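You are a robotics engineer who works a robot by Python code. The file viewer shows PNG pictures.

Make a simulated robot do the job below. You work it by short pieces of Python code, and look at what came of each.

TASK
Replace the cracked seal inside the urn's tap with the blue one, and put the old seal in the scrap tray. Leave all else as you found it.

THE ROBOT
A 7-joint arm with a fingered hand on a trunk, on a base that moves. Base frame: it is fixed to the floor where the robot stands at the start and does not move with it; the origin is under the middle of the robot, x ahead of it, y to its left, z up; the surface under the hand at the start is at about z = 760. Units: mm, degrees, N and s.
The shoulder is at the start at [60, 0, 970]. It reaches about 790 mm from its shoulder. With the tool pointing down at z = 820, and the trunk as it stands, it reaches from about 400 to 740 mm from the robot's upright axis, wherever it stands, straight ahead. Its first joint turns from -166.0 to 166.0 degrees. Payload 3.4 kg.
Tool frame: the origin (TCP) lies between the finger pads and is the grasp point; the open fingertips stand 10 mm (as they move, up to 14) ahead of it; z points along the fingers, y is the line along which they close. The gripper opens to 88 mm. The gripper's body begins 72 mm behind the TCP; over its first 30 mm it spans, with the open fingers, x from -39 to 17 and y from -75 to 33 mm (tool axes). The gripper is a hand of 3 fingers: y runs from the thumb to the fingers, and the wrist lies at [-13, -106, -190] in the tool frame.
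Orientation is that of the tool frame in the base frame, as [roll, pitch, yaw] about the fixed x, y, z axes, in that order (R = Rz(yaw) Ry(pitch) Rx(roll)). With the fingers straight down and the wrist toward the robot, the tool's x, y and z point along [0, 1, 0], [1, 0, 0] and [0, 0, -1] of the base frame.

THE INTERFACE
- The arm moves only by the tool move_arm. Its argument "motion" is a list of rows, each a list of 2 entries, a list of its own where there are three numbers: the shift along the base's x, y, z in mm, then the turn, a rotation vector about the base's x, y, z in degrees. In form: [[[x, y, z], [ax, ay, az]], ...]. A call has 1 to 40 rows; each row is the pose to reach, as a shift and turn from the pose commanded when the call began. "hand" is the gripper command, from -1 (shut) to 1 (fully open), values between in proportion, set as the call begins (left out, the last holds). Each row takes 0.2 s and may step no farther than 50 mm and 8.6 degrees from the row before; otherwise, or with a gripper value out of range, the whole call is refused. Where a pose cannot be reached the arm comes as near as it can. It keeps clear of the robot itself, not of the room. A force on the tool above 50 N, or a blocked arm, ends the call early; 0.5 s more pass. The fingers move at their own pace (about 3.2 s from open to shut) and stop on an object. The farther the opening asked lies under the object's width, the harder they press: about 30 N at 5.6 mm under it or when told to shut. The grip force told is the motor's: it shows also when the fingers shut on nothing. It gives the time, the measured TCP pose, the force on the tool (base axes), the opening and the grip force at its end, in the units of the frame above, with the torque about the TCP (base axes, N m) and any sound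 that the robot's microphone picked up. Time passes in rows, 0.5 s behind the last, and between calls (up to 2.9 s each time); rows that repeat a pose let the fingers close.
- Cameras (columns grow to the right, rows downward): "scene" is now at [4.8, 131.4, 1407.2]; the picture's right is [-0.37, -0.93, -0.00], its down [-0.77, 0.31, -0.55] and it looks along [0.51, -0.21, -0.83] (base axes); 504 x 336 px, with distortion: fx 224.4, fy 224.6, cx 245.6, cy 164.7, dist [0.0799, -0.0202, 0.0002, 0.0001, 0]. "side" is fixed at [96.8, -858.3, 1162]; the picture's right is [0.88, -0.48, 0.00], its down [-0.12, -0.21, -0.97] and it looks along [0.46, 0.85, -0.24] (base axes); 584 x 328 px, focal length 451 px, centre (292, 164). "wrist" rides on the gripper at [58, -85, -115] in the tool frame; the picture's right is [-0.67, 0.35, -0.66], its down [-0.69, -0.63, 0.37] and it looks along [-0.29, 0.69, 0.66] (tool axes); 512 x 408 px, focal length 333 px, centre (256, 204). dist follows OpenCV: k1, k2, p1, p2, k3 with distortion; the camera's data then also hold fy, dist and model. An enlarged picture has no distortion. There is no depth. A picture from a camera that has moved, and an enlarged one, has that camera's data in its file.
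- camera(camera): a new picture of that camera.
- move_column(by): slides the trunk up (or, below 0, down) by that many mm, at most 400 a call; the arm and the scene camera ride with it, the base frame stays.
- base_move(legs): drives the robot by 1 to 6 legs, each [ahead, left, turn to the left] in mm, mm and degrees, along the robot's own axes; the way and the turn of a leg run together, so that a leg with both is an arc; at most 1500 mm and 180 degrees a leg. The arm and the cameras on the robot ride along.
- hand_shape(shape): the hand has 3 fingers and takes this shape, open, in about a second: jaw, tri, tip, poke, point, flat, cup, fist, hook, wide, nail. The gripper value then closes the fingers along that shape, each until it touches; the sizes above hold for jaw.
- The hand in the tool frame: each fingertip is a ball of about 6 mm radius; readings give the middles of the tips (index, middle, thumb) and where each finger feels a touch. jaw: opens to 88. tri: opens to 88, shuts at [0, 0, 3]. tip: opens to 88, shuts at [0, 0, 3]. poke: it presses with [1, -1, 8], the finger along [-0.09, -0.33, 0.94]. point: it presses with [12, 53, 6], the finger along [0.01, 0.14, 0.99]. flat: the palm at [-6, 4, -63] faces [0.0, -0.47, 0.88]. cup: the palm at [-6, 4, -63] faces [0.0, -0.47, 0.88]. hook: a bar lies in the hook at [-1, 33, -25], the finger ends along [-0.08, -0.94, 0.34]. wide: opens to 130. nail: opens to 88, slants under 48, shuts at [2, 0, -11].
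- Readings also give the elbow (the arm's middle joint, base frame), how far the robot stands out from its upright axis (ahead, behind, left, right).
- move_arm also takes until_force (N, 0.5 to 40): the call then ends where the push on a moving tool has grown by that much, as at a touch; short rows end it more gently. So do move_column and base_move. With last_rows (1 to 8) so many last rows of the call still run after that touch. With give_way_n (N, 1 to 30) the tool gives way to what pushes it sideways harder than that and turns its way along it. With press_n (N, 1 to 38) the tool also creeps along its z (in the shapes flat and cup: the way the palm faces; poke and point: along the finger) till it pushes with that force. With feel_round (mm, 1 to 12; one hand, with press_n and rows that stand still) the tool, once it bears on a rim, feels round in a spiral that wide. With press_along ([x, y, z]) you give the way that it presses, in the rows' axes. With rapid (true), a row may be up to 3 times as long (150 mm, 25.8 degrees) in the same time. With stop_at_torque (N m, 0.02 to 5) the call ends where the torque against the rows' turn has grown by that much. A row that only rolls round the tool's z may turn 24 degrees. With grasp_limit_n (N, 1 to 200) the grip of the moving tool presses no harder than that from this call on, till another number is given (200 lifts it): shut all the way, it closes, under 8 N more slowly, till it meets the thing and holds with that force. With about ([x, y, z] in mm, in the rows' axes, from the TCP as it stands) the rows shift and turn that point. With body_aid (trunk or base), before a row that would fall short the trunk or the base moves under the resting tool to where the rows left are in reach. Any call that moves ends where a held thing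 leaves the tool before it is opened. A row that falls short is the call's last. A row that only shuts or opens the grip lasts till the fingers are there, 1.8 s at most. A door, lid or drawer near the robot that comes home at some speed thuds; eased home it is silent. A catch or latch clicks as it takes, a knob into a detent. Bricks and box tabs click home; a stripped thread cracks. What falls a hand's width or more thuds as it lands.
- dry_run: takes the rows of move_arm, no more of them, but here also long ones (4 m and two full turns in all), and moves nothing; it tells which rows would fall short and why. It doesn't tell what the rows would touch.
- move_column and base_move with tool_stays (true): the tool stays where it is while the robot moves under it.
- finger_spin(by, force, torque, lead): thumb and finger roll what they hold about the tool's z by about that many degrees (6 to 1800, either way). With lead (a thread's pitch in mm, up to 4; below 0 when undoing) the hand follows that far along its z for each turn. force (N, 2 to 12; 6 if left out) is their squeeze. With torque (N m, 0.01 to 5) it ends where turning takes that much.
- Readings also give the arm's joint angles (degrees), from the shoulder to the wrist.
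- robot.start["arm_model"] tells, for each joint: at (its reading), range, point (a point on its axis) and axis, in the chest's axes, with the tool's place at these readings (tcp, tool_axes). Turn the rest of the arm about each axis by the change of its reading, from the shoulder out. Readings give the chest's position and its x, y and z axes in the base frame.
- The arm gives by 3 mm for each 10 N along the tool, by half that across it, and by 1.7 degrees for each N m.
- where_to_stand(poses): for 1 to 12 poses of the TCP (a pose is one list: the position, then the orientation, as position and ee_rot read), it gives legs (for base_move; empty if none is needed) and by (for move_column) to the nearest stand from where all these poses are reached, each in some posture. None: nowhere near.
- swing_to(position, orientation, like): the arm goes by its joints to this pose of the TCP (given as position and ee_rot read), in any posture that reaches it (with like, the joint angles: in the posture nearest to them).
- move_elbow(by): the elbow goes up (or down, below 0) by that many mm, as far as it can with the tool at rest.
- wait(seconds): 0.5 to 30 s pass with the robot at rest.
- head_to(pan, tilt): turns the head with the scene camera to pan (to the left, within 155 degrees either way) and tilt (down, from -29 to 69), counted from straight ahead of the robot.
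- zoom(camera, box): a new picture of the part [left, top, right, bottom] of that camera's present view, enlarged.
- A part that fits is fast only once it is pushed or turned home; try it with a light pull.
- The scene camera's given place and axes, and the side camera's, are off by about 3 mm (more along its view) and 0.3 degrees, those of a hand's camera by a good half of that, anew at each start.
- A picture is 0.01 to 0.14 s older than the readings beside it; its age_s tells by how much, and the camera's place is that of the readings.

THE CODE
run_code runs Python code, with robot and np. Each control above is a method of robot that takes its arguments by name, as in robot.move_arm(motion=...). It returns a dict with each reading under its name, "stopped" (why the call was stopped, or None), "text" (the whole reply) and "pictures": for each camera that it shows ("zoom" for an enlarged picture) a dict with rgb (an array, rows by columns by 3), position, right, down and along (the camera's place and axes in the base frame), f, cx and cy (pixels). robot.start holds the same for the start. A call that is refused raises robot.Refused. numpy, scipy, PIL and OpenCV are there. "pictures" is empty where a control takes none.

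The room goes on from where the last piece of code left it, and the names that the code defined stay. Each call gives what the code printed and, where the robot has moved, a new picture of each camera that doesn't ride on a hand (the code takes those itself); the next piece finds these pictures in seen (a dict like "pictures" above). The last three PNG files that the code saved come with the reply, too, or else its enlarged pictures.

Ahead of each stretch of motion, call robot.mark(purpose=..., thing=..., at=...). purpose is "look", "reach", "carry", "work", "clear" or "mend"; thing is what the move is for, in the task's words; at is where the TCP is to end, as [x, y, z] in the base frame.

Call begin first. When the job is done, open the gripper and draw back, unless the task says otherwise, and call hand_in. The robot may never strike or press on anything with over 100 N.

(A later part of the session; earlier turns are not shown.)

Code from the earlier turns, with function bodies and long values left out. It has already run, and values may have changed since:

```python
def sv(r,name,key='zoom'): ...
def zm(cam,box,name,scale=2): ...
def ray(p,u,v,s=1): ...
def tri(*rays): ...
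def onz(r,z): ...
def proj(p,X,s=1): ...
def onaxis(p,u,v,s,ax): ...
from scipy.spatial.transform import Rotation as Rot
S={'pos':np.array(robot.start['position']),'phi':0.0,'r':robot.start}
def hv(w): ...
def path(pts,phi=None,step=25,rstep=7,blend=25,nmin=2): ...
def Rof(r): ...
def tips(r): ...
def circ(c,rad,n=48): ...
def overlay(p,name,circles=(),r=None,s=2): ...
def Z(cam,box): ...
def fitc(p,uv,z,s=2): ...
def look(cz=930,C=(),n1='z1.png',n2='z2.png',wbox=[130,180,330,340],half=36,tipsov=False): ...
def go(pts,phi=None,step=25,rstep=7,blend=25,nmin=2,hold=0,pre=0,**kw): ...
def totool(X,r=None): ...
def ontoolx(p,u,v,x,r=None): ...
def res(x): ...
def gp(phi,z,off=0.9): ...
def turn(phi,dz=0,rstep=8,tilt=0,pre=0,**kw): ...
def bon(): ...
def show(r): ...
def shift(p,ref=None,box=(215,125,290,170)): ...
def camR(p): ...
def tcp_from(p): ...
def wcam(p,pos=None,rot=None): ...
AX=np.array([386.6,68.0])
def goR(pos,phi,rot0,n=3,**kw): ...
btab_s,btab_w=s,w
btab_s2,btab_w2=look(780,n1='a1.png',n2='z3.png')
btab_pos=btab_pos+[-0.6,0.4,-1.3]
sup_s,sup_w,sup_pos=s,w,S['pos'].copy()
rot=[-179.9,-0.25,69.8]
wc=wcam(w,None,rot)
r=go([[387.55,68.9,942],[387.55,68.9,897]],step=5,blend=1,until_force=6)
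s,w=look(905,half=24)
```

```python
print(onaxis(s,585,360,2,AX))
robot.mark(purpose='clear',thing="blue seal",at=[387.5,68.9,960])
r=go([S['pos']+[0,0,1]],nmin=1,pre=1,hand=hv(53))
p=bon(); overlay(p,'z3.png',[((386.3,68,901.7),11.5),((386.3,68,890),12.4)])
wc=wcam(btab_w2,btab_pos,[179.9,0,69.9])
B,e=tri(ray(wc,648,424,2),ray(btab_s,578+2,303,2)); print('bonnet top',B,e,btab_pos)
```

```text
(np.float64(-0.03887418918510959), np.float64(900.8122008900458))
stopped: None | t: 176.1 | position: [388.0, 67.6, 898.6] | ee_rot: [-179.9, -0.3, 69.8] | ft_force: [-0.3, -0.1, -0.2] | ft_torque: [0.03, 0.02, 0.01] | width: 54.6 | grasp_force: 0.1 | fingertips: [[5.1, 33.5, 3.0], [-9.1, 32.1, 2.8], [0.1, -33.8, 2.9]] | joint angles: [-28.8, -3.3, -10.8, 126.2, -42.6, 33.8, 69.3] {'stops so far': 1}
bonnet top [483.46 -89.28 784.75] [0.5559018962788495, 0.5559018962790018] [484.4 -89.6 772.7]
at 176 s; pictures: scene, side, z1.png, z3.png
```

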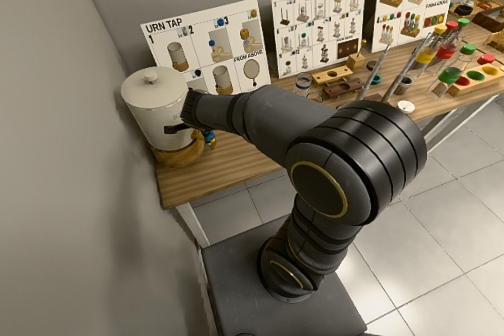

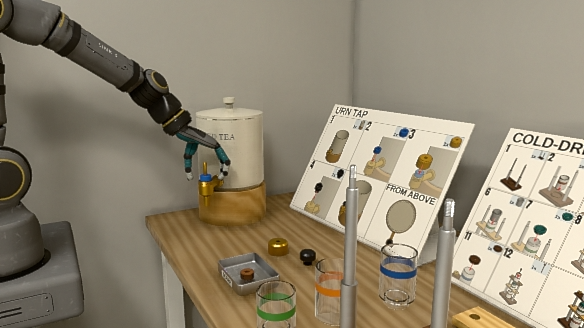

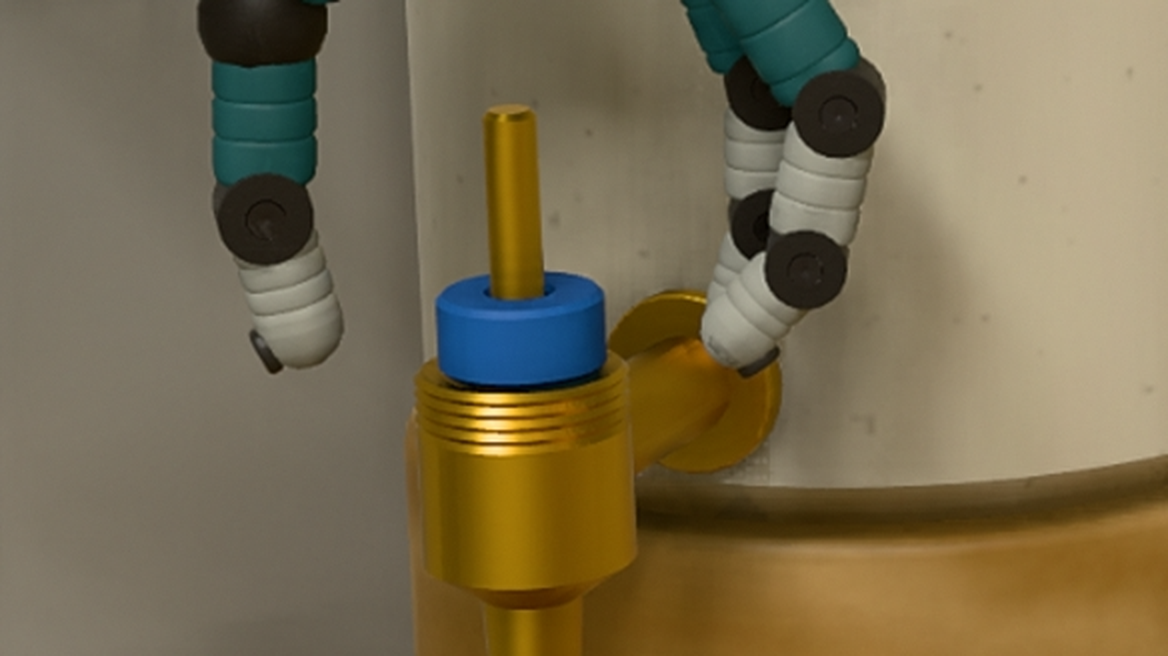

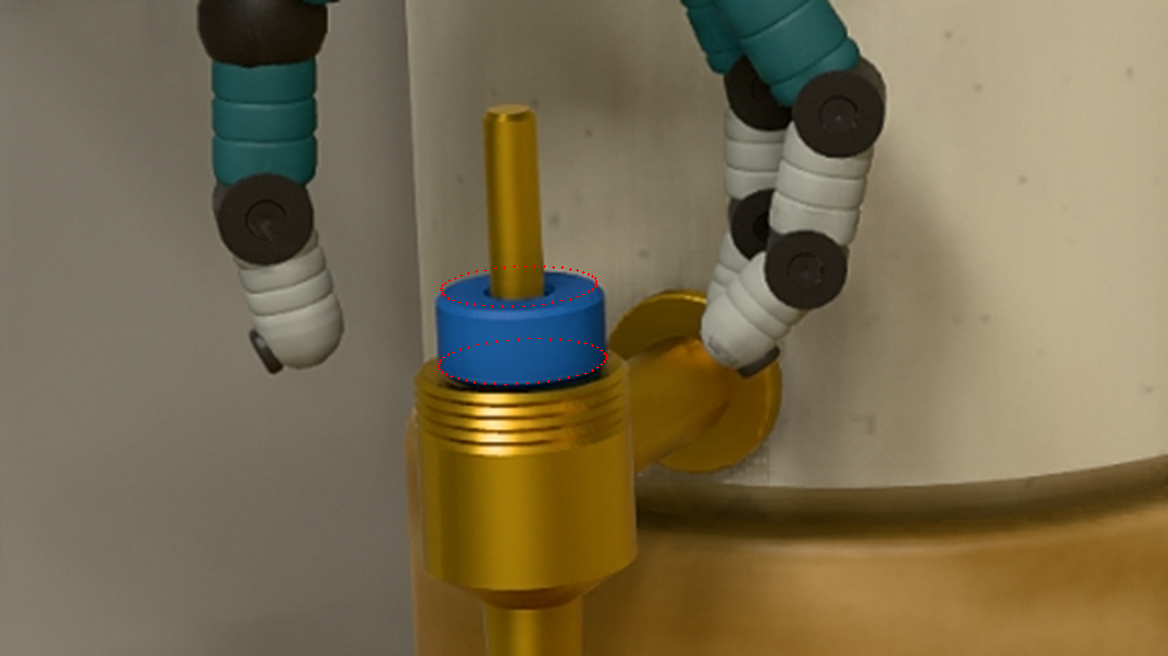

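```python
robot.mark(purpose='reach',thing="brass bonnet of the urn's tap",at=[484.4,-88.6,777])
r=go([[387.5,68.9,962],[440,-20,960],[484.4,-88.6,880],[484.4,-88.6,805]],step=38,blend=45)
assert not r['stopped']
r=go([[484.4,-88.6,777]],step=13)
r=go([S['pos']],nmin=1,hold=3,hand=-1,grasp_limit_n=20)
s,w=look(780,n1='a1.png',n2='z3.png')
assert 26<r['width']<38
robot.mark(purpose='carry',thing="brass bonnet of the urn's tap",at=[386,67.5,903])
r=go([[484.4,-88.6,880],[425,-50,960],gp(128,960),gp(128,950)],phi=128,step=30,rstep=8.3,blend=50)
s,w=look(935,half=30,wbox=[110,180,330,360])
```

```text
stopped: None | t: 179.3 | position: [484.3, -90.8, 804.6] | ee_rot: [-179.9, -0.3, 69.8] | ft_force: [0.0, -0.3, -0.1] | ft_torque: [0.03, 0.05, -0.01] | width: 54.4 | grasp_force: 0.0 | fingertips: [[5.1, 33.5, 3.0], [-9.1, 32.1, 2.8], [0.1, -33.8, 2.9]] | joint angles: [-4.7, 26.1, -16.8, 109.4, 1.9, 9.2, 10.4] {'stops so far': 1}
stopped: None | t: 180.6 | position: [484.7, -90.3, 776.6] | ee_rot: [-179.9, -0.3, 69.8] | ft_force: [-0.5, 0.5, -0.4] | ft_torque: [-0.04, -0.01, 0.01] | width: 54.4 | grasp_force: 0.0 | fingertips: [[5.1, 33.5, 3.0], [-9.1, 32.1, 2.8], [0.1, -33.8, 2.9]] | joint angles: [-3.5, 30.0, -15.4, 109.8, 2.5, 4.9, 10.4] {'stops so far': 1}
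stopped: None | t: 182.5 | position: [484.7, -90.3, 776.3] | ee_rot: [-179.9, -0.3, 69.8] | ft_force: [0.0, 0.3, 0.0] | mean force: [0.08, -0.1, 0.03] | ft_torque: [0.0, -0.04, -0.02] | width: 33.5 | grasp_force: 14.7 | fingertips: [[5.8, 22.4, 3.4], [-10.1, 21.8, 2.6], [0.0, -23.8, 1.7]] | touch: [[4.0, 18.8, 3.1], [-8.2, 19.1, 2.6], [-0.9, -20.5, 2.3]] | joint angles: [-3.5, 30.0, -15.4, 109.8, 2.5, 4.9, 10.4] {'stops so far': 1}
stopped: None | t: 188.4 | position: [386.5, 66.0, 948.5] | ee_rot: [-179.7, -0.1, -142.2] | ft_force: [0.8, -0.5, -1.1] | ft_torque: [-0.01, 0.01, -0.01] | width: 31.3 | grasp_force: 19.9 | fingertips: [[4.7, 23.0, 2.4], [-9.0, 21.4, 3.7], [0.0, -23.8, 1.7]] | touch: [[3.7, 19.4, 3.7], [-7.7, 19.3, 3.0], [0.2, -21.9, 1.7]] | joint angles: [42.5, 45.0, 68.1, 76.4, -5.8, 95.1, -105.4] {'stops so far': 1}
at 188 s; pictures: scene, side, z3.png, z1.png, z2.png
```

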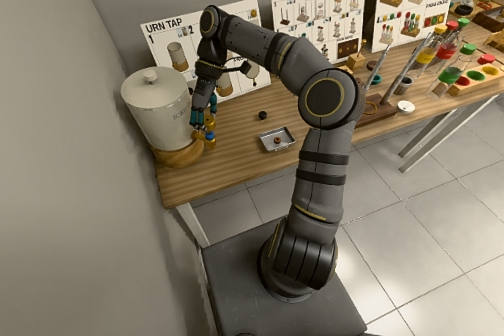

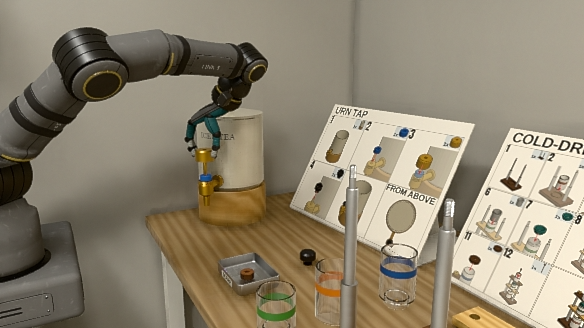

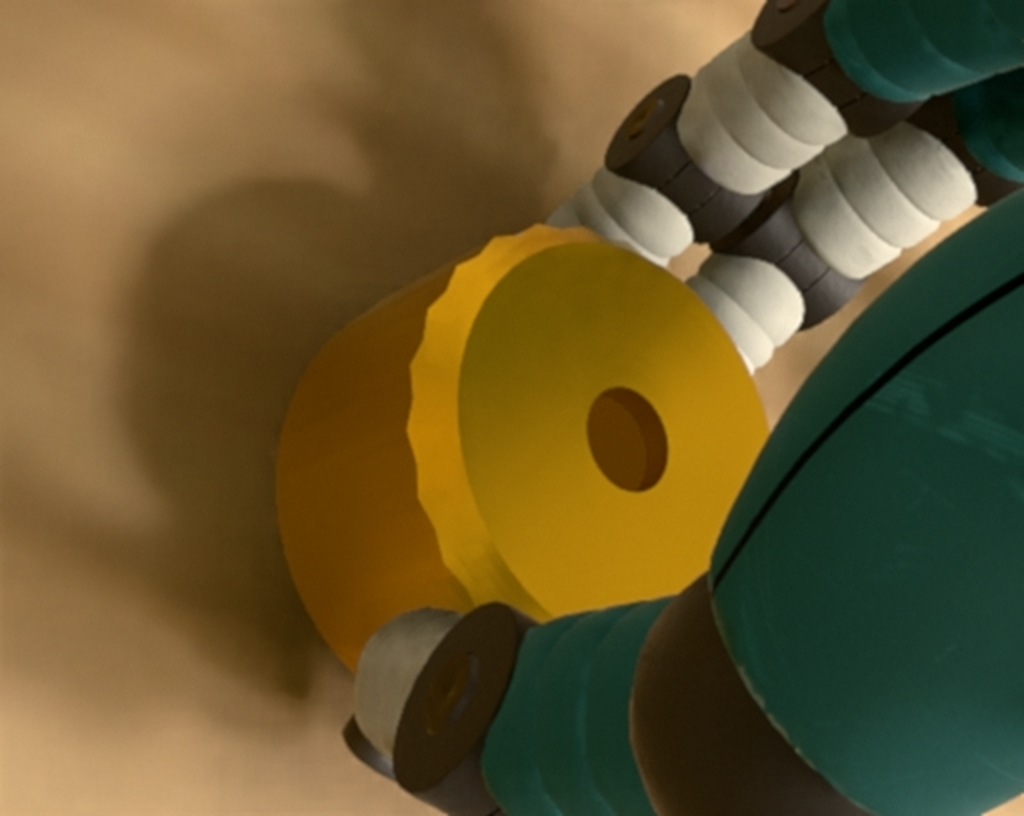

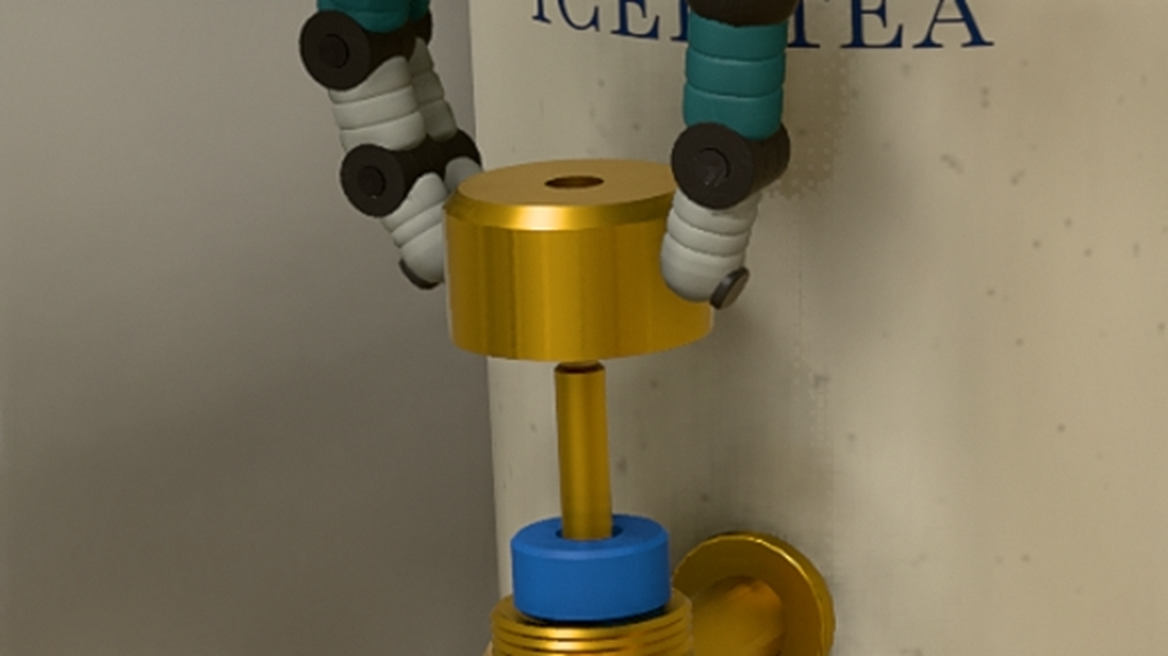

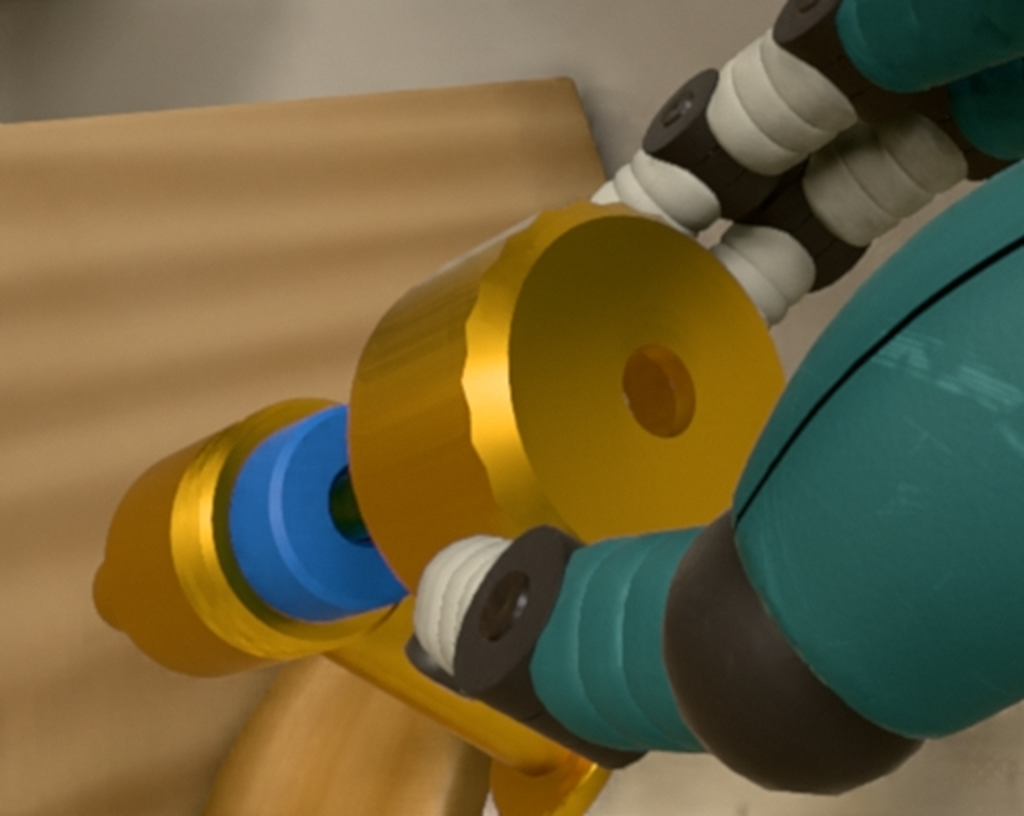

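```python
rot=[-179.7,-0.1,-142.2]; wc=wcam(w,S['pos']+[0.2,-0.8,-0.7],rot)
print('side: hole',onaxis(s,574,181,2,AX),'stem',onaxis(s,580,366,2,AX),'seal',onaxis(s,589,533,2,AX))
zh=onaxis(s,574,181,2,AX)[1]
print('wrist hole',fitc(wc,[(650,344),(695,398),(667,437),(622,383)],zh),fitc(wc,[(622,216),(509,365),(560,520),(745,285),(778,360)],zh))
print('wrist seal',fitc(wc,[(283,510),(300,455),(340,412),(300,560),(345,595)],900.9),fitc(wc,[(212,525),(240,445),(310,402),(240,590),(320,622)],888.8))
c=zm('scene',[180,108,240,148],'z1.png')
overlay(wc,'z2.png',[((386.5,68.2,888.8),15),((386.5,68.2,900.9),11.5),((386.5,68.2,900.9),5.3),((386.5,68.2,zh),4.5),((386.5,68.2,zh),17.8),((386.5,68.2,zh-24.7),20.4)])
```

```text
side: hole (np.float64(0.041921502178264), np.float64(958.4005968582273)) stem (np.float64(-0.40372762377481564), np.float64(928.3236118196014)) seal (np.float64(-0.24848972777628722), np.float64(900.7599566948451))
wrist hole (array([387.57,  65.27]), np.float64(4.53), array([-0.03,  0.03, -0.04,  0.04])) (array([387.78,  65.31]), np.float64(17.73), array([-0.04, -0.17,  0.18,  0.39, -0.36]))
wrist seal (array([388.17,  67.68]), np.float64(11.45), array([ 0.25, -0.54,  0.25,  0.17, -0.14])) (array([386.73,  67.24]), np.float64(13.7), array([ 0.29, -0.66,  0.34,  0.22, -0.22]))
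z1.png (332, 504, 3) {'position': array([ -54.5,  132.2, 1404.3]), 'right': array([-0.37, -0.93,  0.  ]), 'down': array([-0.77,  0.31, -0.55]), 'along': array([ 0.51, -0.21, -0.83]), 'f': 1867.8, 'cx': 546.4, 'cy': 469.3, 'age_s': 0.07}
at 188 s; pictures: z1.png, z2.png
```

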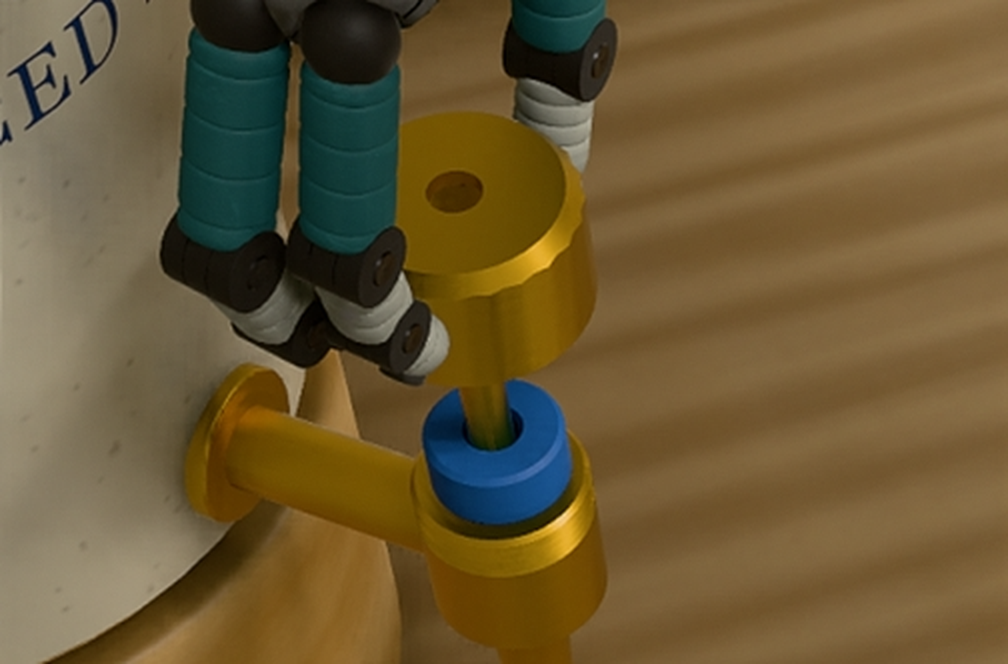

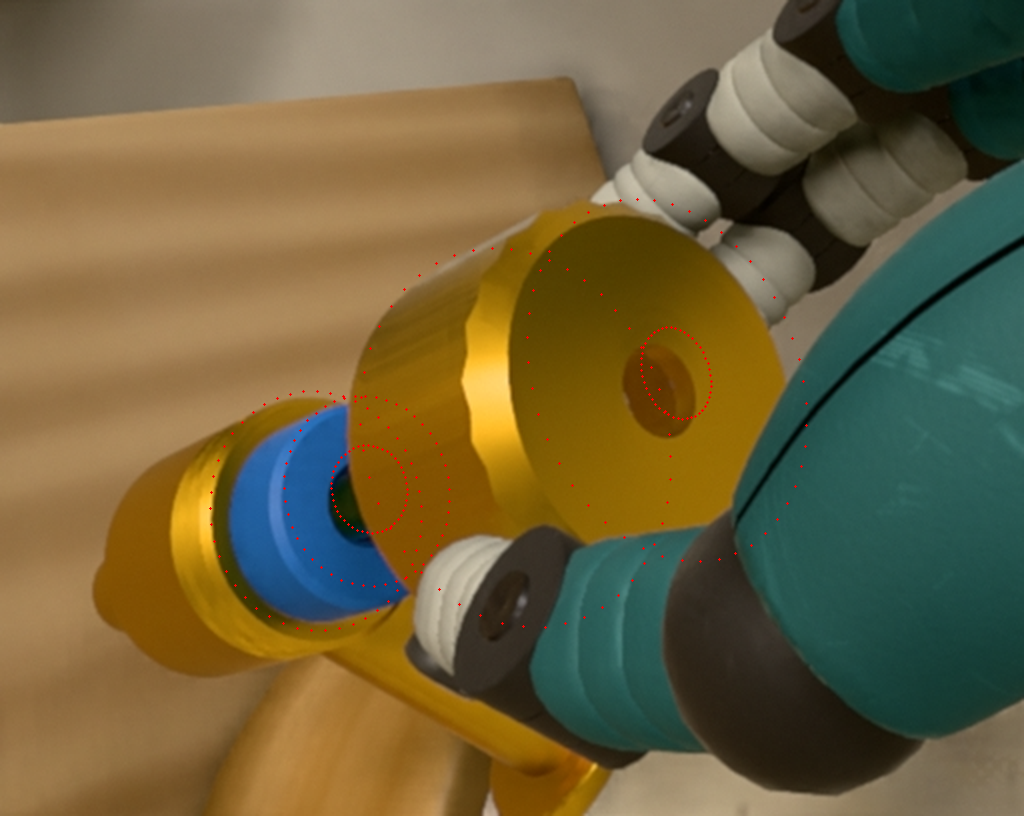

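```python
H=tri(ray(c,454,191,2),ray(s,574,181,2)); Sx=tri(ray(c,492.5,427,2),ray(s,589,533,2)); print(H,Sx,H[0]-Sx[0])
print('lateral in scene: hole',onaxis(c,454,191,2,AX),'seal',onaxis(c,492.5,427,2,AX),'stem',onaxis(c,482.5,392,2,AX),onaxis(c,489.5,432,2,AX),'body',onaxis(c,413,492,2,AX),onaxis(c,593,468,2,AX),'bonnet edge',onaxis(c,584,192,2,AX),onaxis(c,597,280,2,AX))
print('side edges',[np.array(onaxis(s,u,v,2,AX)) for u,v in[(444,212),(450,335),(713,325)]])
print('wrist seal hole',fitc(wc,[(347,467),(329,505),(345,538),(372,546)],900.9), fitc(wc,[(229,525),(260,445),(250,585),(320,620)],889.8))
```

```text
(array([388.01,  65.82, 960.87]), [2.8496622204266515, 2.8496622204270956]) (array([388.34,  67.13, 902.99]), [3.0026393245606036, 3.0026393245604943]) [-0.33 -1.32 57.88]
lateral in scene: hole (np.float64(1.8294175801422636), np.float64(966.5371797575375)) seal (np.float64(0.4110430732607006), np.float64(909.5210595923684)) stem (np.float64(-0.08356241838454863), np.float64(918.7251057547337)) (np.float64(-0.26920935986842104), np.float64(908.3906469953727)) body (np.float64(-15.499196522335641), np.float64(896.5169908152131)) (np.float64(16.407542889604134), np.float64(894.2237085020154)) bonnet edge (np.float64(22.487339014407908), np.float64(961.4026906374645)) (np.float64(22.335895957855392), np.float64(940.8101733362606))
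side edges [array([-20.28, 954.26]), array([-20.36, 934.33]), array([ 20.72, 934.05])]
wrist seal hole (array([388.05,  67.07]), np.float64(5.04), array([ 0., -0.,  0., -0.])) (array([387.89,  66.8 ]), np.float64(12.12), array([-0.03,  0.01,  0.03, -0.01]))
at 188 s; pictures: none, as the robot has not moved
```

```python
P=S['pos']+[0.15,1.8,0]
r=go([P+[0,0,-8],P+[0,0,-50]],step=5,blend=3,until_force=5)
if r['stopped']: S['pos'][:2]=P[:2]
print(S['pos'])
s,w=look(905,half=30,wbox=[110,180,330,360])
b=bon(); print(shift(b))
```

```text
stopped: None | t: 191.8 | position: [386.7, 68.9, 902.2] | ee_rot: [-179.7, -0.1, -142.3] | ft_force: [1.3, 1.9, 1.6] | ft_torque: [0.01, 0.02, -0.02] | width: 31.3 | grasp_force: 19.7 | fingertips: [[4.7, 23.0, 2.4], [-9.0, 21.4, 3.7], [0.0, -23.8, 1.7]] | touch: [[4.3, 18.1, 3.3], [-8.3, 19.2, 3.1], [-1.1, -20.5, 2.5]] | joint angles: [42.8, 47.7, 65.7, 82.0, -7.9, 88.2, -107.6] {'stops so far': 1}
[386.04  69.25 900.  ]
(-0.37, 6.09, 0.97)
at 192 s; pictures: scene, side, z2.png, z1.png
```

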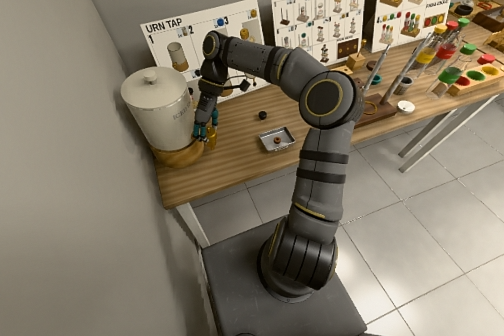

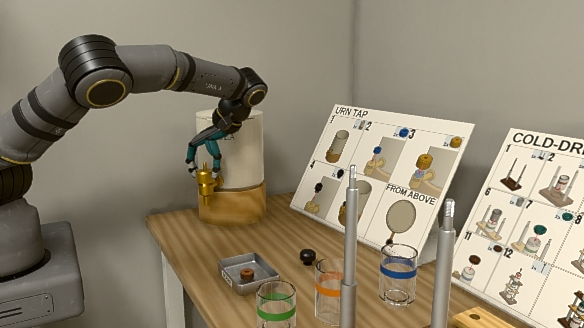

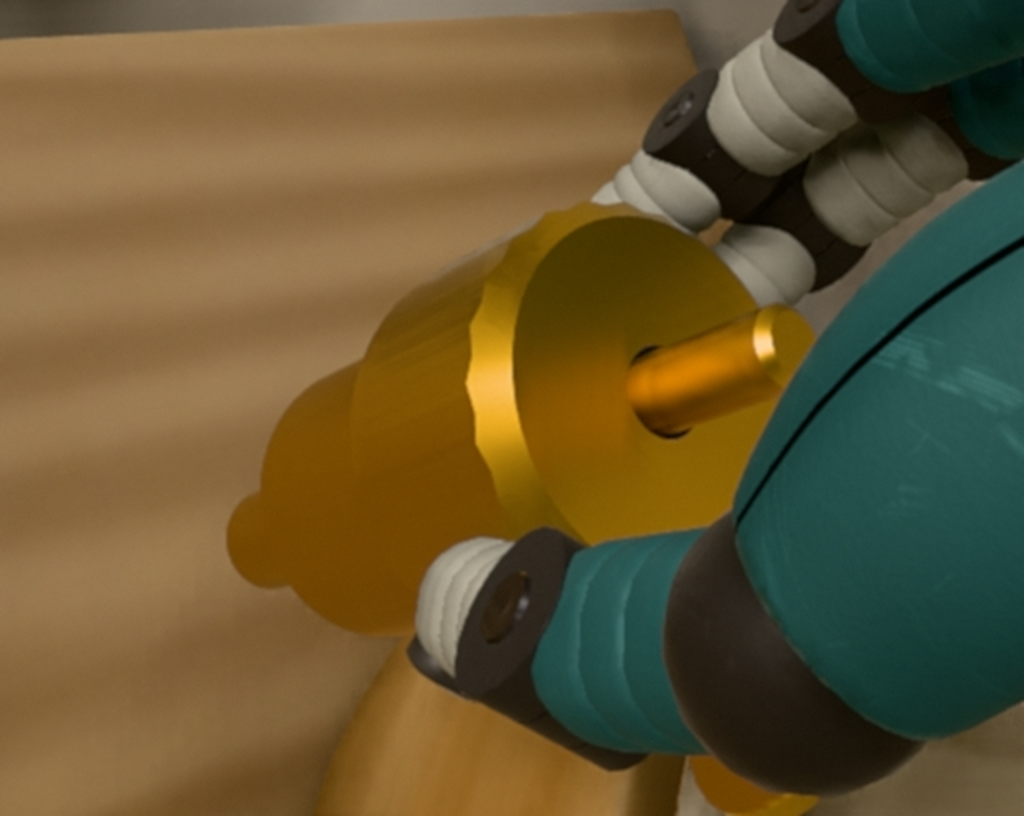

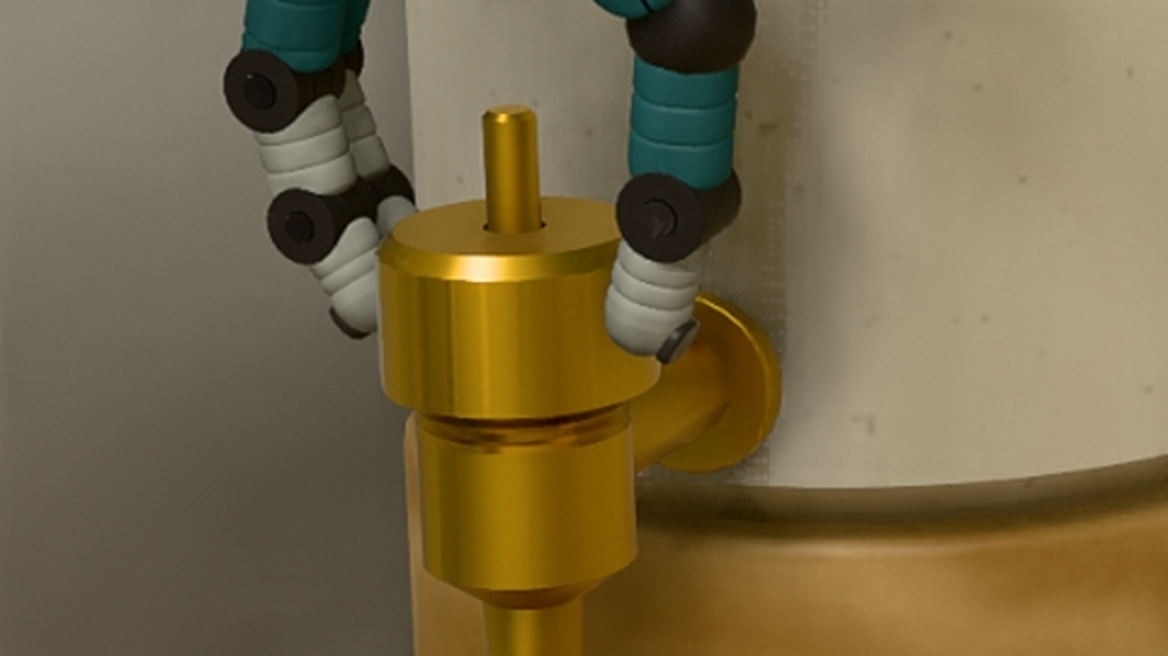

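```python
def turn(phi,dz=0,rstep=8,tilt=0,pre=0,dxy=(0,0),dry=False,hold=0,**kw):
    d=phi-S['phi']; n=int(np.ceil(abs(d)/rstep))+2
    wts=np.ones(n); wts[0]=wts[-1]=0.35
    if n>4: wts[1]=wts[-2]=0.7
    e=np.cumsum(wts)/wts.sum(); rows=[[[0,0,0],[0,0,0]]]*pre
    a=np.radians(S['phi']+90); xt=np.array([np.cos(a),np.sin(a),0]); D=np.array([*dxy,0.])
    for k in e:
        ph=S['phi']+k*d
        sh=gp(ph,k*dz)-gp(S['phi'],0)+k*D
        R=Rot.from_rotvec([0,0,k*d],degrees=True)*Rot.from_rotvec(-xt*tilt*np.sin(np.pi*k),degrees=True)
        rows.append([list(map(float,sh)),list(map(float,R.as_rotvec(degrees=True)))])
    rows+=[rows[-1]]*hold
    if dry: return robot.dry_run(motion=rows)['text']
    r=robot.move_arm(motion=rows,**kw)
    ph=(r['ee_rot'][2]-90+180)%360-180 if r['stopped'] else phi
    k=(ph-S['phi'])/d
    S['pos']=S['pos']+gp(ph,k*dz)-gp(S['phi'],0)+k*D; S['phi']=ph
    show(r); return r
t=turn(-22,dry=True); print(t); assert 'every row' in t
robot.mark(purpose='work',thing="brass bonnet of the urn's tap",at=[387,68.8,896])
r=turn(-22,dz=-1.3,rstep=7,dxy=(0.2,-0.6),stop_at_torque=0.3)
b=bon(); print(shift(b))
```

```text
every row is in reach
fingertips at the last pose, as now bent (base frame): [[409.0, 66.0, 897.0], [404.0, 53.0, 897.0], [365.0, 79.0, 898.0]]
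stopped: None | t: 197.1 | position: [387.0, 68.5, 900.6] | ee_rot: [179.9, -0.3, 68.1] | ft_force: [0.3, 1.3, 4.9] | ft_torque: [0.0, -0.01, 0.05] | width: 30.6 | grasp_force: 19.7 | fingertips: [[4.7, 23.0, 2.4], [-10.1, 21.8, 4.0], [0.0, -23.8, 1.7]] | touch: [[3.1, 18.6, 3.5], [-8.0, 18.6, 3.0], [-0.1, -19.7, 1.7]] | joint angles: [128.5, 3.8, 147.9, 125.8, -45.8, 36.5, 73.7] {'stops so far': 1}
(-0.22, 5.16, 0.96)
at 197 s; pictures: scene, side, z1.png
```

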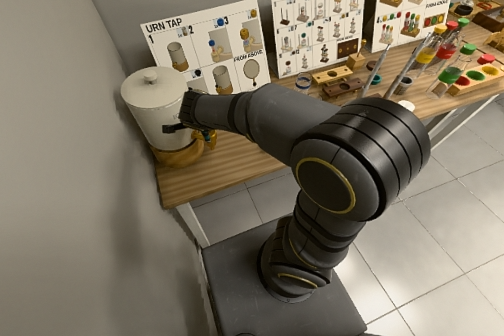

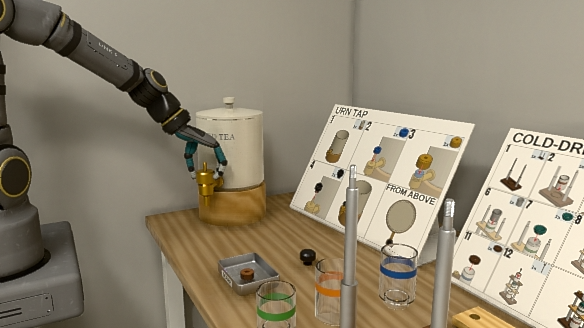

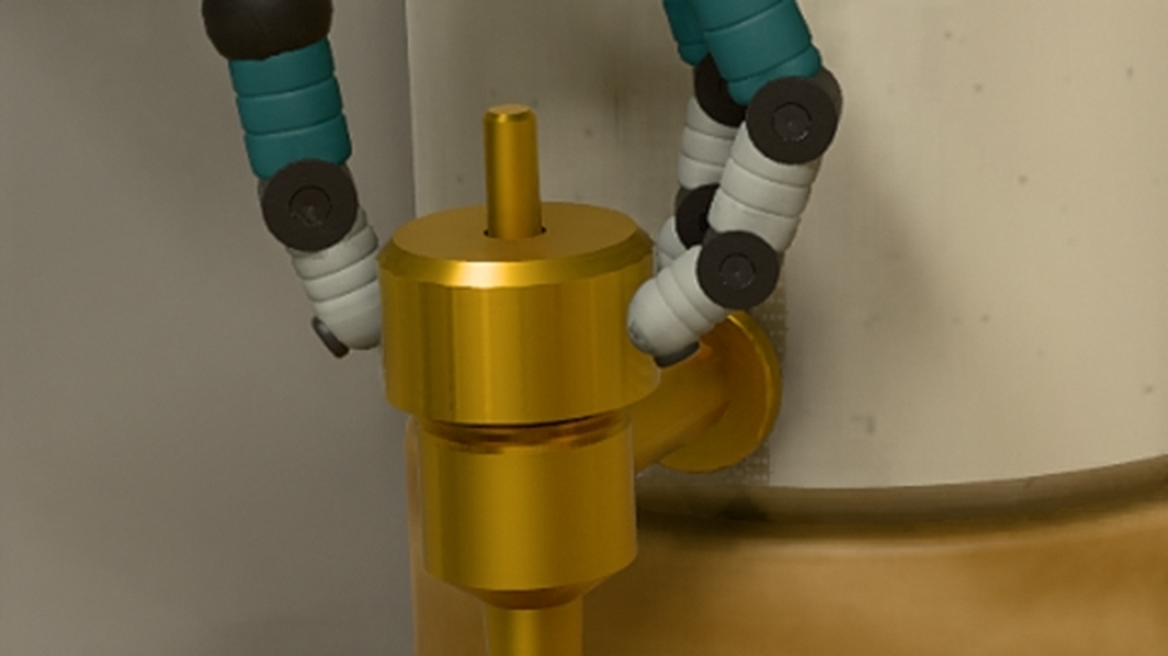

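```python
last=shift(b)[1]
def cw(dzback=0.2,end=-15,tq=0.3,**kw):
    t=turn(128,dz=dzback,tilt=5,dry=True); assert 'every row' in t,t
    r=turn(128,dz=dzback,rstep=8.3,tilt=5,pre=1,hand=hv(49),dxy=(0,0.3)); assert not r['stopped']
    t=turn(end,dry=True); assert 'every row' in t,t
    r=turn(end,dz=-1.0,rstep=8.3,pre=2,hand=-1,stop_at_torque=tq,dxy=(0,-0.3),**kw)
    return r
for i in range(3):
    r=cw(dzback=1.8 if i==0 else 0.2)
    b=bon(); sh=shift(b); print(sh)
    d=last-sh[1]; last=sh[1]
    if r['stopped'] or 'heard' in r or abs(d-0.8)>0.25: break
```

```text
stopped: None | t: 204.2 | position: [384.4, 69.0, 900.9] | ee_rot: [-179.7, 0.0, -142.4] | ft_force: [0.2, 0.1, 0.7] | ft_torque: [-0.02, 0.02, 0.0] | width: 48.4 | grasp_force: 0.1 | fingertips: [[5.6, 29.5, 1.9], [-9.3, 30.5, 3.0], [0.3, -30.9, 1.7]] | joint angles: [47.9, 72.5, 94.2, 82.2, -36.2, 96.2, -87.7] {'stops so far': 1}
stopped: None | t: 209.9 | position: [386.3, 69.3, 898.5] | ee_rot: [-180.0, 0.1, 74.9] | ft_force: [3.5, 0.7, 2.2] | ft_torque: [0.0, 0.03, 0.01] | width: 30.6 | grasp_force: 19.7 | fingertips: [[5.1, 22.1, 3.4], [-8.9, 21.7, 3.4], [0.6, -24.6, 2.0]] | touch: [[4.2, 20.0, 3.4], [-7.8, 18.9, 4.0], [0.6, -19.8, 1.4]] | joint angles: [112.0, 6.9, 130.5, 127.0, -47.1, 33.6, 67.1] {'stops so far': 1}
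(-0.15, 4.39, 0.96)
stopped: None | t: 215.5 | position: [385.7, 67.4, 898.8] | ee_rot: [-179.9, 0.1, -142.2] | ft_force: [1.2, 0.0, -0.3] | ft_torque: [0.01, 0.03, 0.03] | width: 49.6 | grasp_force: 0.1 | fingertips: [[5.6, 29.2, 3.4], [-9.9, 31.3, 4.3], [-0.3, -31.7, 3.6]] | joint angles: [47.4, 76.6, 98.0, 82.2, -40.4, 98.3, -85.2] {'stops so far': 1}
stopped: None | t: 221.2 | position: [387.3, 69.6, 898.5] | ee_rot: [179.7, -0.1, 74.8] | ft_force: [2.8, 2.8, 3.0] | ft_torque: [-0.04, 0.01, 0.05] | width: 30.0 | grasp_force: 19.5 | fingertips: [[5.1, 22.6, 4.1], [-9.5, 21.5, 2.9], [0.3, -24.2, 2.4]] | touch: [[3.8, 18.4, 4.2], [-7.4, 18.2, 2.8], [-0.1, -19.7, 1.6]] | joint angles: [103.4, 8.4, 122.7, 127.4, -50.7, 34.5, 70.1] {'stops so far': 1}
(-0.07, 3.62, 0.95)
stopped: None | t: 227.2 | position: [384.8, 68.4, 899.9] | ee_rot: [-179.9, -0.1, -142.1] | ft_force: [0.4, -0.4, -0.7] | ft_torque: [-0.01, -0.03, 0.0] | width: 49.7 | grasp_force: 0.1 | fingertips: [[4.9, 31.2, 3.6], [-9.8, 30.3, 3.3], [0.0, -31.9, 3.0]] | joint angles: [47.1, 77.8, 99.1, 81.9, -41.6, 99.2, -84.5] {'stops so far': 1}
stopped: None | t: 232.9 | position: [386.9, 68.3, 897.3] | ee_rot: [179.9, -0.2, 74.7] | ft_force: [4.5, -0.8, 2.6] | ft_torque: [-0.02, 0.0, 0.04] | width: 30.6 | grasp_force: 19.9 | fingertips: [[4.8, 23.1, 4.3], [-10.4, 22.3, 2.4], [1.1, -24.0, 0.8]] | touch: [[3.6, 19.4, 4.3], [-8.9, 19.4, 2.7], [0.9, -19.7, 2.1]] | joint angles: [98.5, 9.7, 118.2, 127.4, -52.6, 35.5, 71.3] {'stops so far': 1}
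(-0.07, 2.77, 0.96)
at 233 s; pictures: scene, side, z1.png
```

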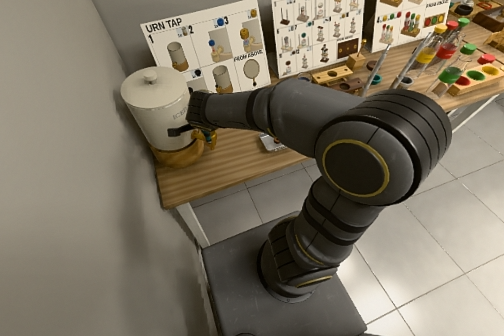

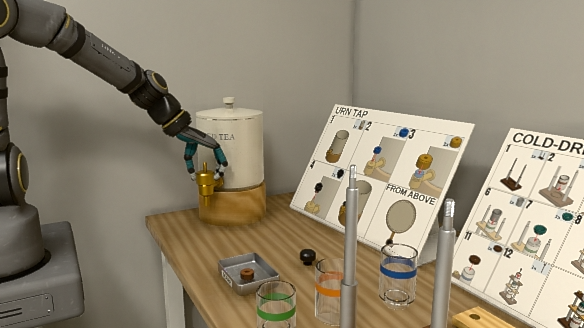

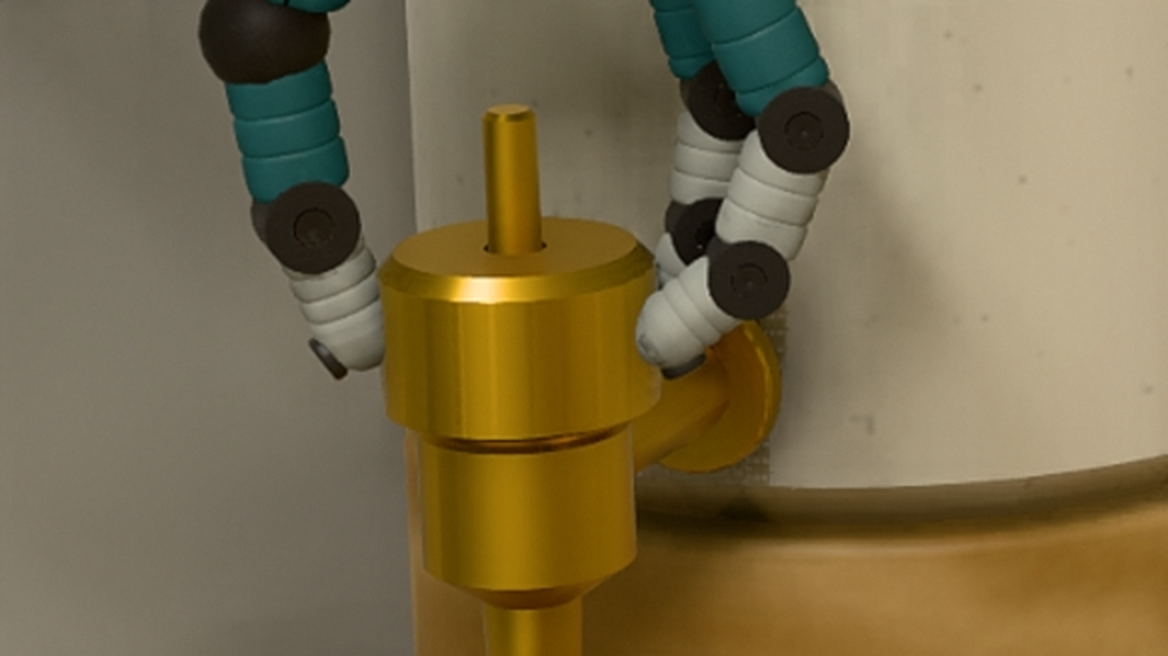

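```python
def back(dz=0.2,dxy=(0,0.3),to=128):
    t=turn(to,dz=dz,tilt=5,dry=True); assert 'every row' in t,t
    r=turn(to,dz=dz,rstep=8.3,tilt=5,pre=1,hand=hv(49),dxy=dxy); assert not r['stopped']; print('elbow',r['elbow'])
for i in range(3):
    back(dxy=(0.7 if i==0 else 0,0.3))
    t=turn(-15,dry=True); assert 'every row' in t,t
    r=turn(-15,dz=-1.0,rstep=8.3,pre=2,hand=-1,stop_at_torque=0.3,dxy=(0,-0.3))
    b=bon(); sh=shift(b); print(sh)
    d=last-sh[1]; last=sh[1]
    if r['stopped'] or 'heard' in r or abs(d-0.8)>0.25: break
```

```text
stopped: None | t: 239.1 | position: [386.8, 68.3, 898.3] | ee_rot: [-180.0, 0.0, -142.1] | ft_force: [-0.7, 0.4, 0.1] | ft_torque: [0.02, 0.0, 0.0] | width: 49.0 | grasp_force: 0.1 | fingertips: [[5.2, 31.0, 4.0], [-10.1, 30.7, 3.0], [0.4, -30.5, 2.2]] | joint angles: [46.8, 80.1, 101.0, 82.0, -43.8, 100.2, -83.4] {'stops so far': 1}
elbow [199.9, -164.8, 1016.4]
stopped: None | t: 244.8 | position: [387.1, 68.1, 896.9] | ee_rot: [179.8, -0.1, 75.0] | ft_force: [2.7, -1.5, 1.4] | ft_torque: [0.02, 0.0, 0.02] | width: 30.8 | grasp_force: 20.1 | fingertips: [[5.9, 22.2, 4.2], [-10.0, 21.8, 3.2], [0.1, -23.8, 2.1]] | touch: [[5.1, 18.7, 2.7], [-8.7, 19.0, 3.3], [0.1, -20.5, 2.5]] | joint angles: [93.5, 11.1, 113.8, 127.5, -55.0, 36.4, 72.8] {'stops so far': 1}
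(-0.07, 2.0, 0.95)
stopped: None | t: 250.2 | position: [386.9, 68.0, 897.0] | ee_rot: [-179.9, 0.1, -142.4] | ft_force: [-0.8, -0.6, -0.7] | ft_torque: [0.0, 0.02, 0.0] | width: 48.7 | grasp_force: 0.0 | fingertips: [[4.6, 31.2, 2.5], [-8.5, 30.2, 2.8], [-0.9, -31.2, 2.8]] | joint angles: [46.8, 79.8, 100.8, 81.9, -43.6, 100.0, -83.4] {'stops so far': 1}
elbow [201.0, -164.8, 1018.8]
stopped: None | t: 255.9 | position: [385.8, 68.5, 895.4] | ee_rot: [180.0, -0.4, 74.6] | ft_force: [0.8, -1.3, -0.5] | ft_torque: [0.0, 0.02, 0.03] | width: 31.4 | grasp_force: 19.4 | fingertips: [[5.1, 22.4, 3.0], [-9.7, 21.2, 2.9], [1.2, -24.4, 1.7]] | touch: [[3.1, 19.8, 3.4], [-8.0, 18.7, 3.1], [-0.3, -20.1, 2.9]] | joint angles: [89.3, 12.9, 110.2, 127.6, -57.4, 37.7, 74.8] {'stops so far': 1}
(0.0, 1.16, 0.96)
stopped: None | t: 261.4 | position: [386.7, 67.7, 896.8] | ee_rot: [-179.8, 0.0, -142.0] | ft_force: [-0.5, 0.1, -0.6] | ft_torque: [0.02, 0.0, -0.01] | width: 48.6 | grasp_force: 0.0 | fingertips: [[3.7, 31.3, 4.4], [-9.4, 31.3, 3.2], [0.2, -31.7, 1.5]] | joint angles: [46.5, 81.3, 102.1, 82.1, -45.1, 100.8, -82.7] {'stops so far': 1}
elbow [200.2, -161.3, 1012.0]
stopped: None | t: 267.0 | position: [387.1, 68.7, 895.0] | ee_rot: [179.9, -0.2, 74.8] | ft_force: [1.0, -1.4, 2.3] | ft_torque: [0.01, 0.0, 0.04] | width: 30.6 | grasp_force: 20.8 | fingertips: [[4.9, 22.2, 3.2], [-9.3, 21.5, 3.0], [-0.4, -24.2, 2.2]] | touch: [[4.9, 20.5, 3.3], [-8.4, 19.1, 3.3], [1.0, -20.5, 2.5]] | joint angles: [85.3, 15.7, 107.4, 127.7, -61.3, 39.8, 77.2] {'stops so far': 1}
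(0.0, 0.39, 0.95)
at 267 s; pictures: scene, side, z1.png
```

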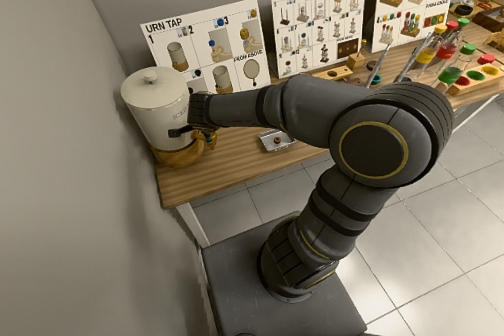

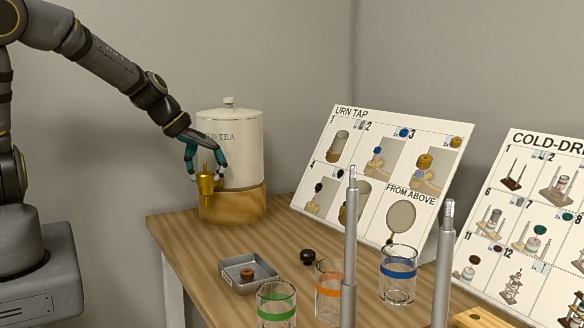

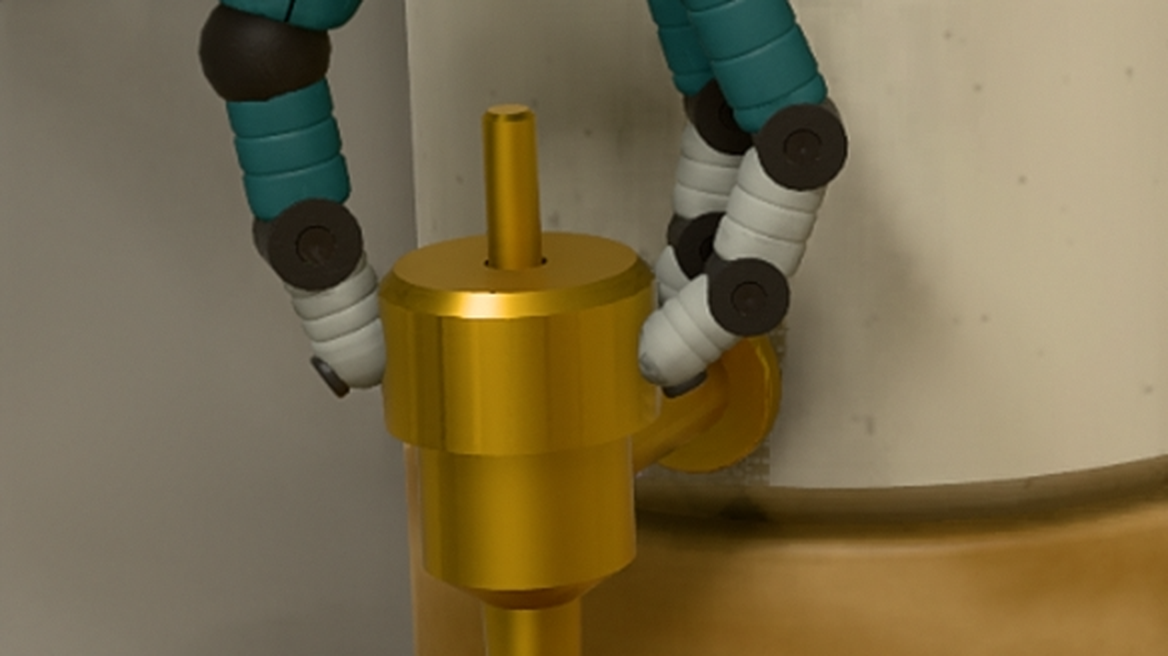

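```python
back(dz=0.3,dxy=(0,0),to=85)
r=turn(-18,dz=-0.6,rstep=4,pre=2,hand=-1,stop_at_torque=0.3,grasp_limit_n=28)
b=bon(); print(shift(b))
w=Z('wrist',[110,180,330,360]); overlay(w,'z2.png')
```

```text
stopped: None | t: 271.4 | position: [386.6, 68.1, 895.8] | ee_rot: [180.0, 0.2, 174.8] | ft_force: [0.7, -0.1, 0.2] | ft_torque: [0.03, 0.0, -0.01] | width: 48.3 | grasp_force: 0.1 | fingertips: [[5.7, 30.6, 3.1], [-10.0, 31.0, 4.3], [-0.3, -29.9, 1.3]] | joint angles: [65.1, 77.4, 102.3, 103.7, -48.8, 71.7, -46.0] {'stops so far': 1}
elbow [137.2, -213.8, 1027.9]
stopped: None | t: 279.3 | position: [387.9, 71.1, 894.4] | ee_rot: [-179.9, -0.2, 72.1] | ft_force: [0.1, 2.0, -0.5] | ft_torque: [-0.01, -0.03, 0.17] | width: 26.9 | grasp_force: 28.4 | fingertips: [[6.2, 20.6, 2.5], [-9.2, 22.4, 4.0], [-3.4, -23.3, 2.5]] | touch: [[5.6, 19.1, 3.0], [-8.4, 18.8, 4.2], [-3.3, -20.6, 1.8]] | joint angles: [82.6, 14.7, 105.3, 126.9, -60.7, 41.3, 79.7] {'stops so far': 1}
(0.0, -0.15, 0.95)
at 279 s; pictures: scene, side, z1.png, z2.png
```

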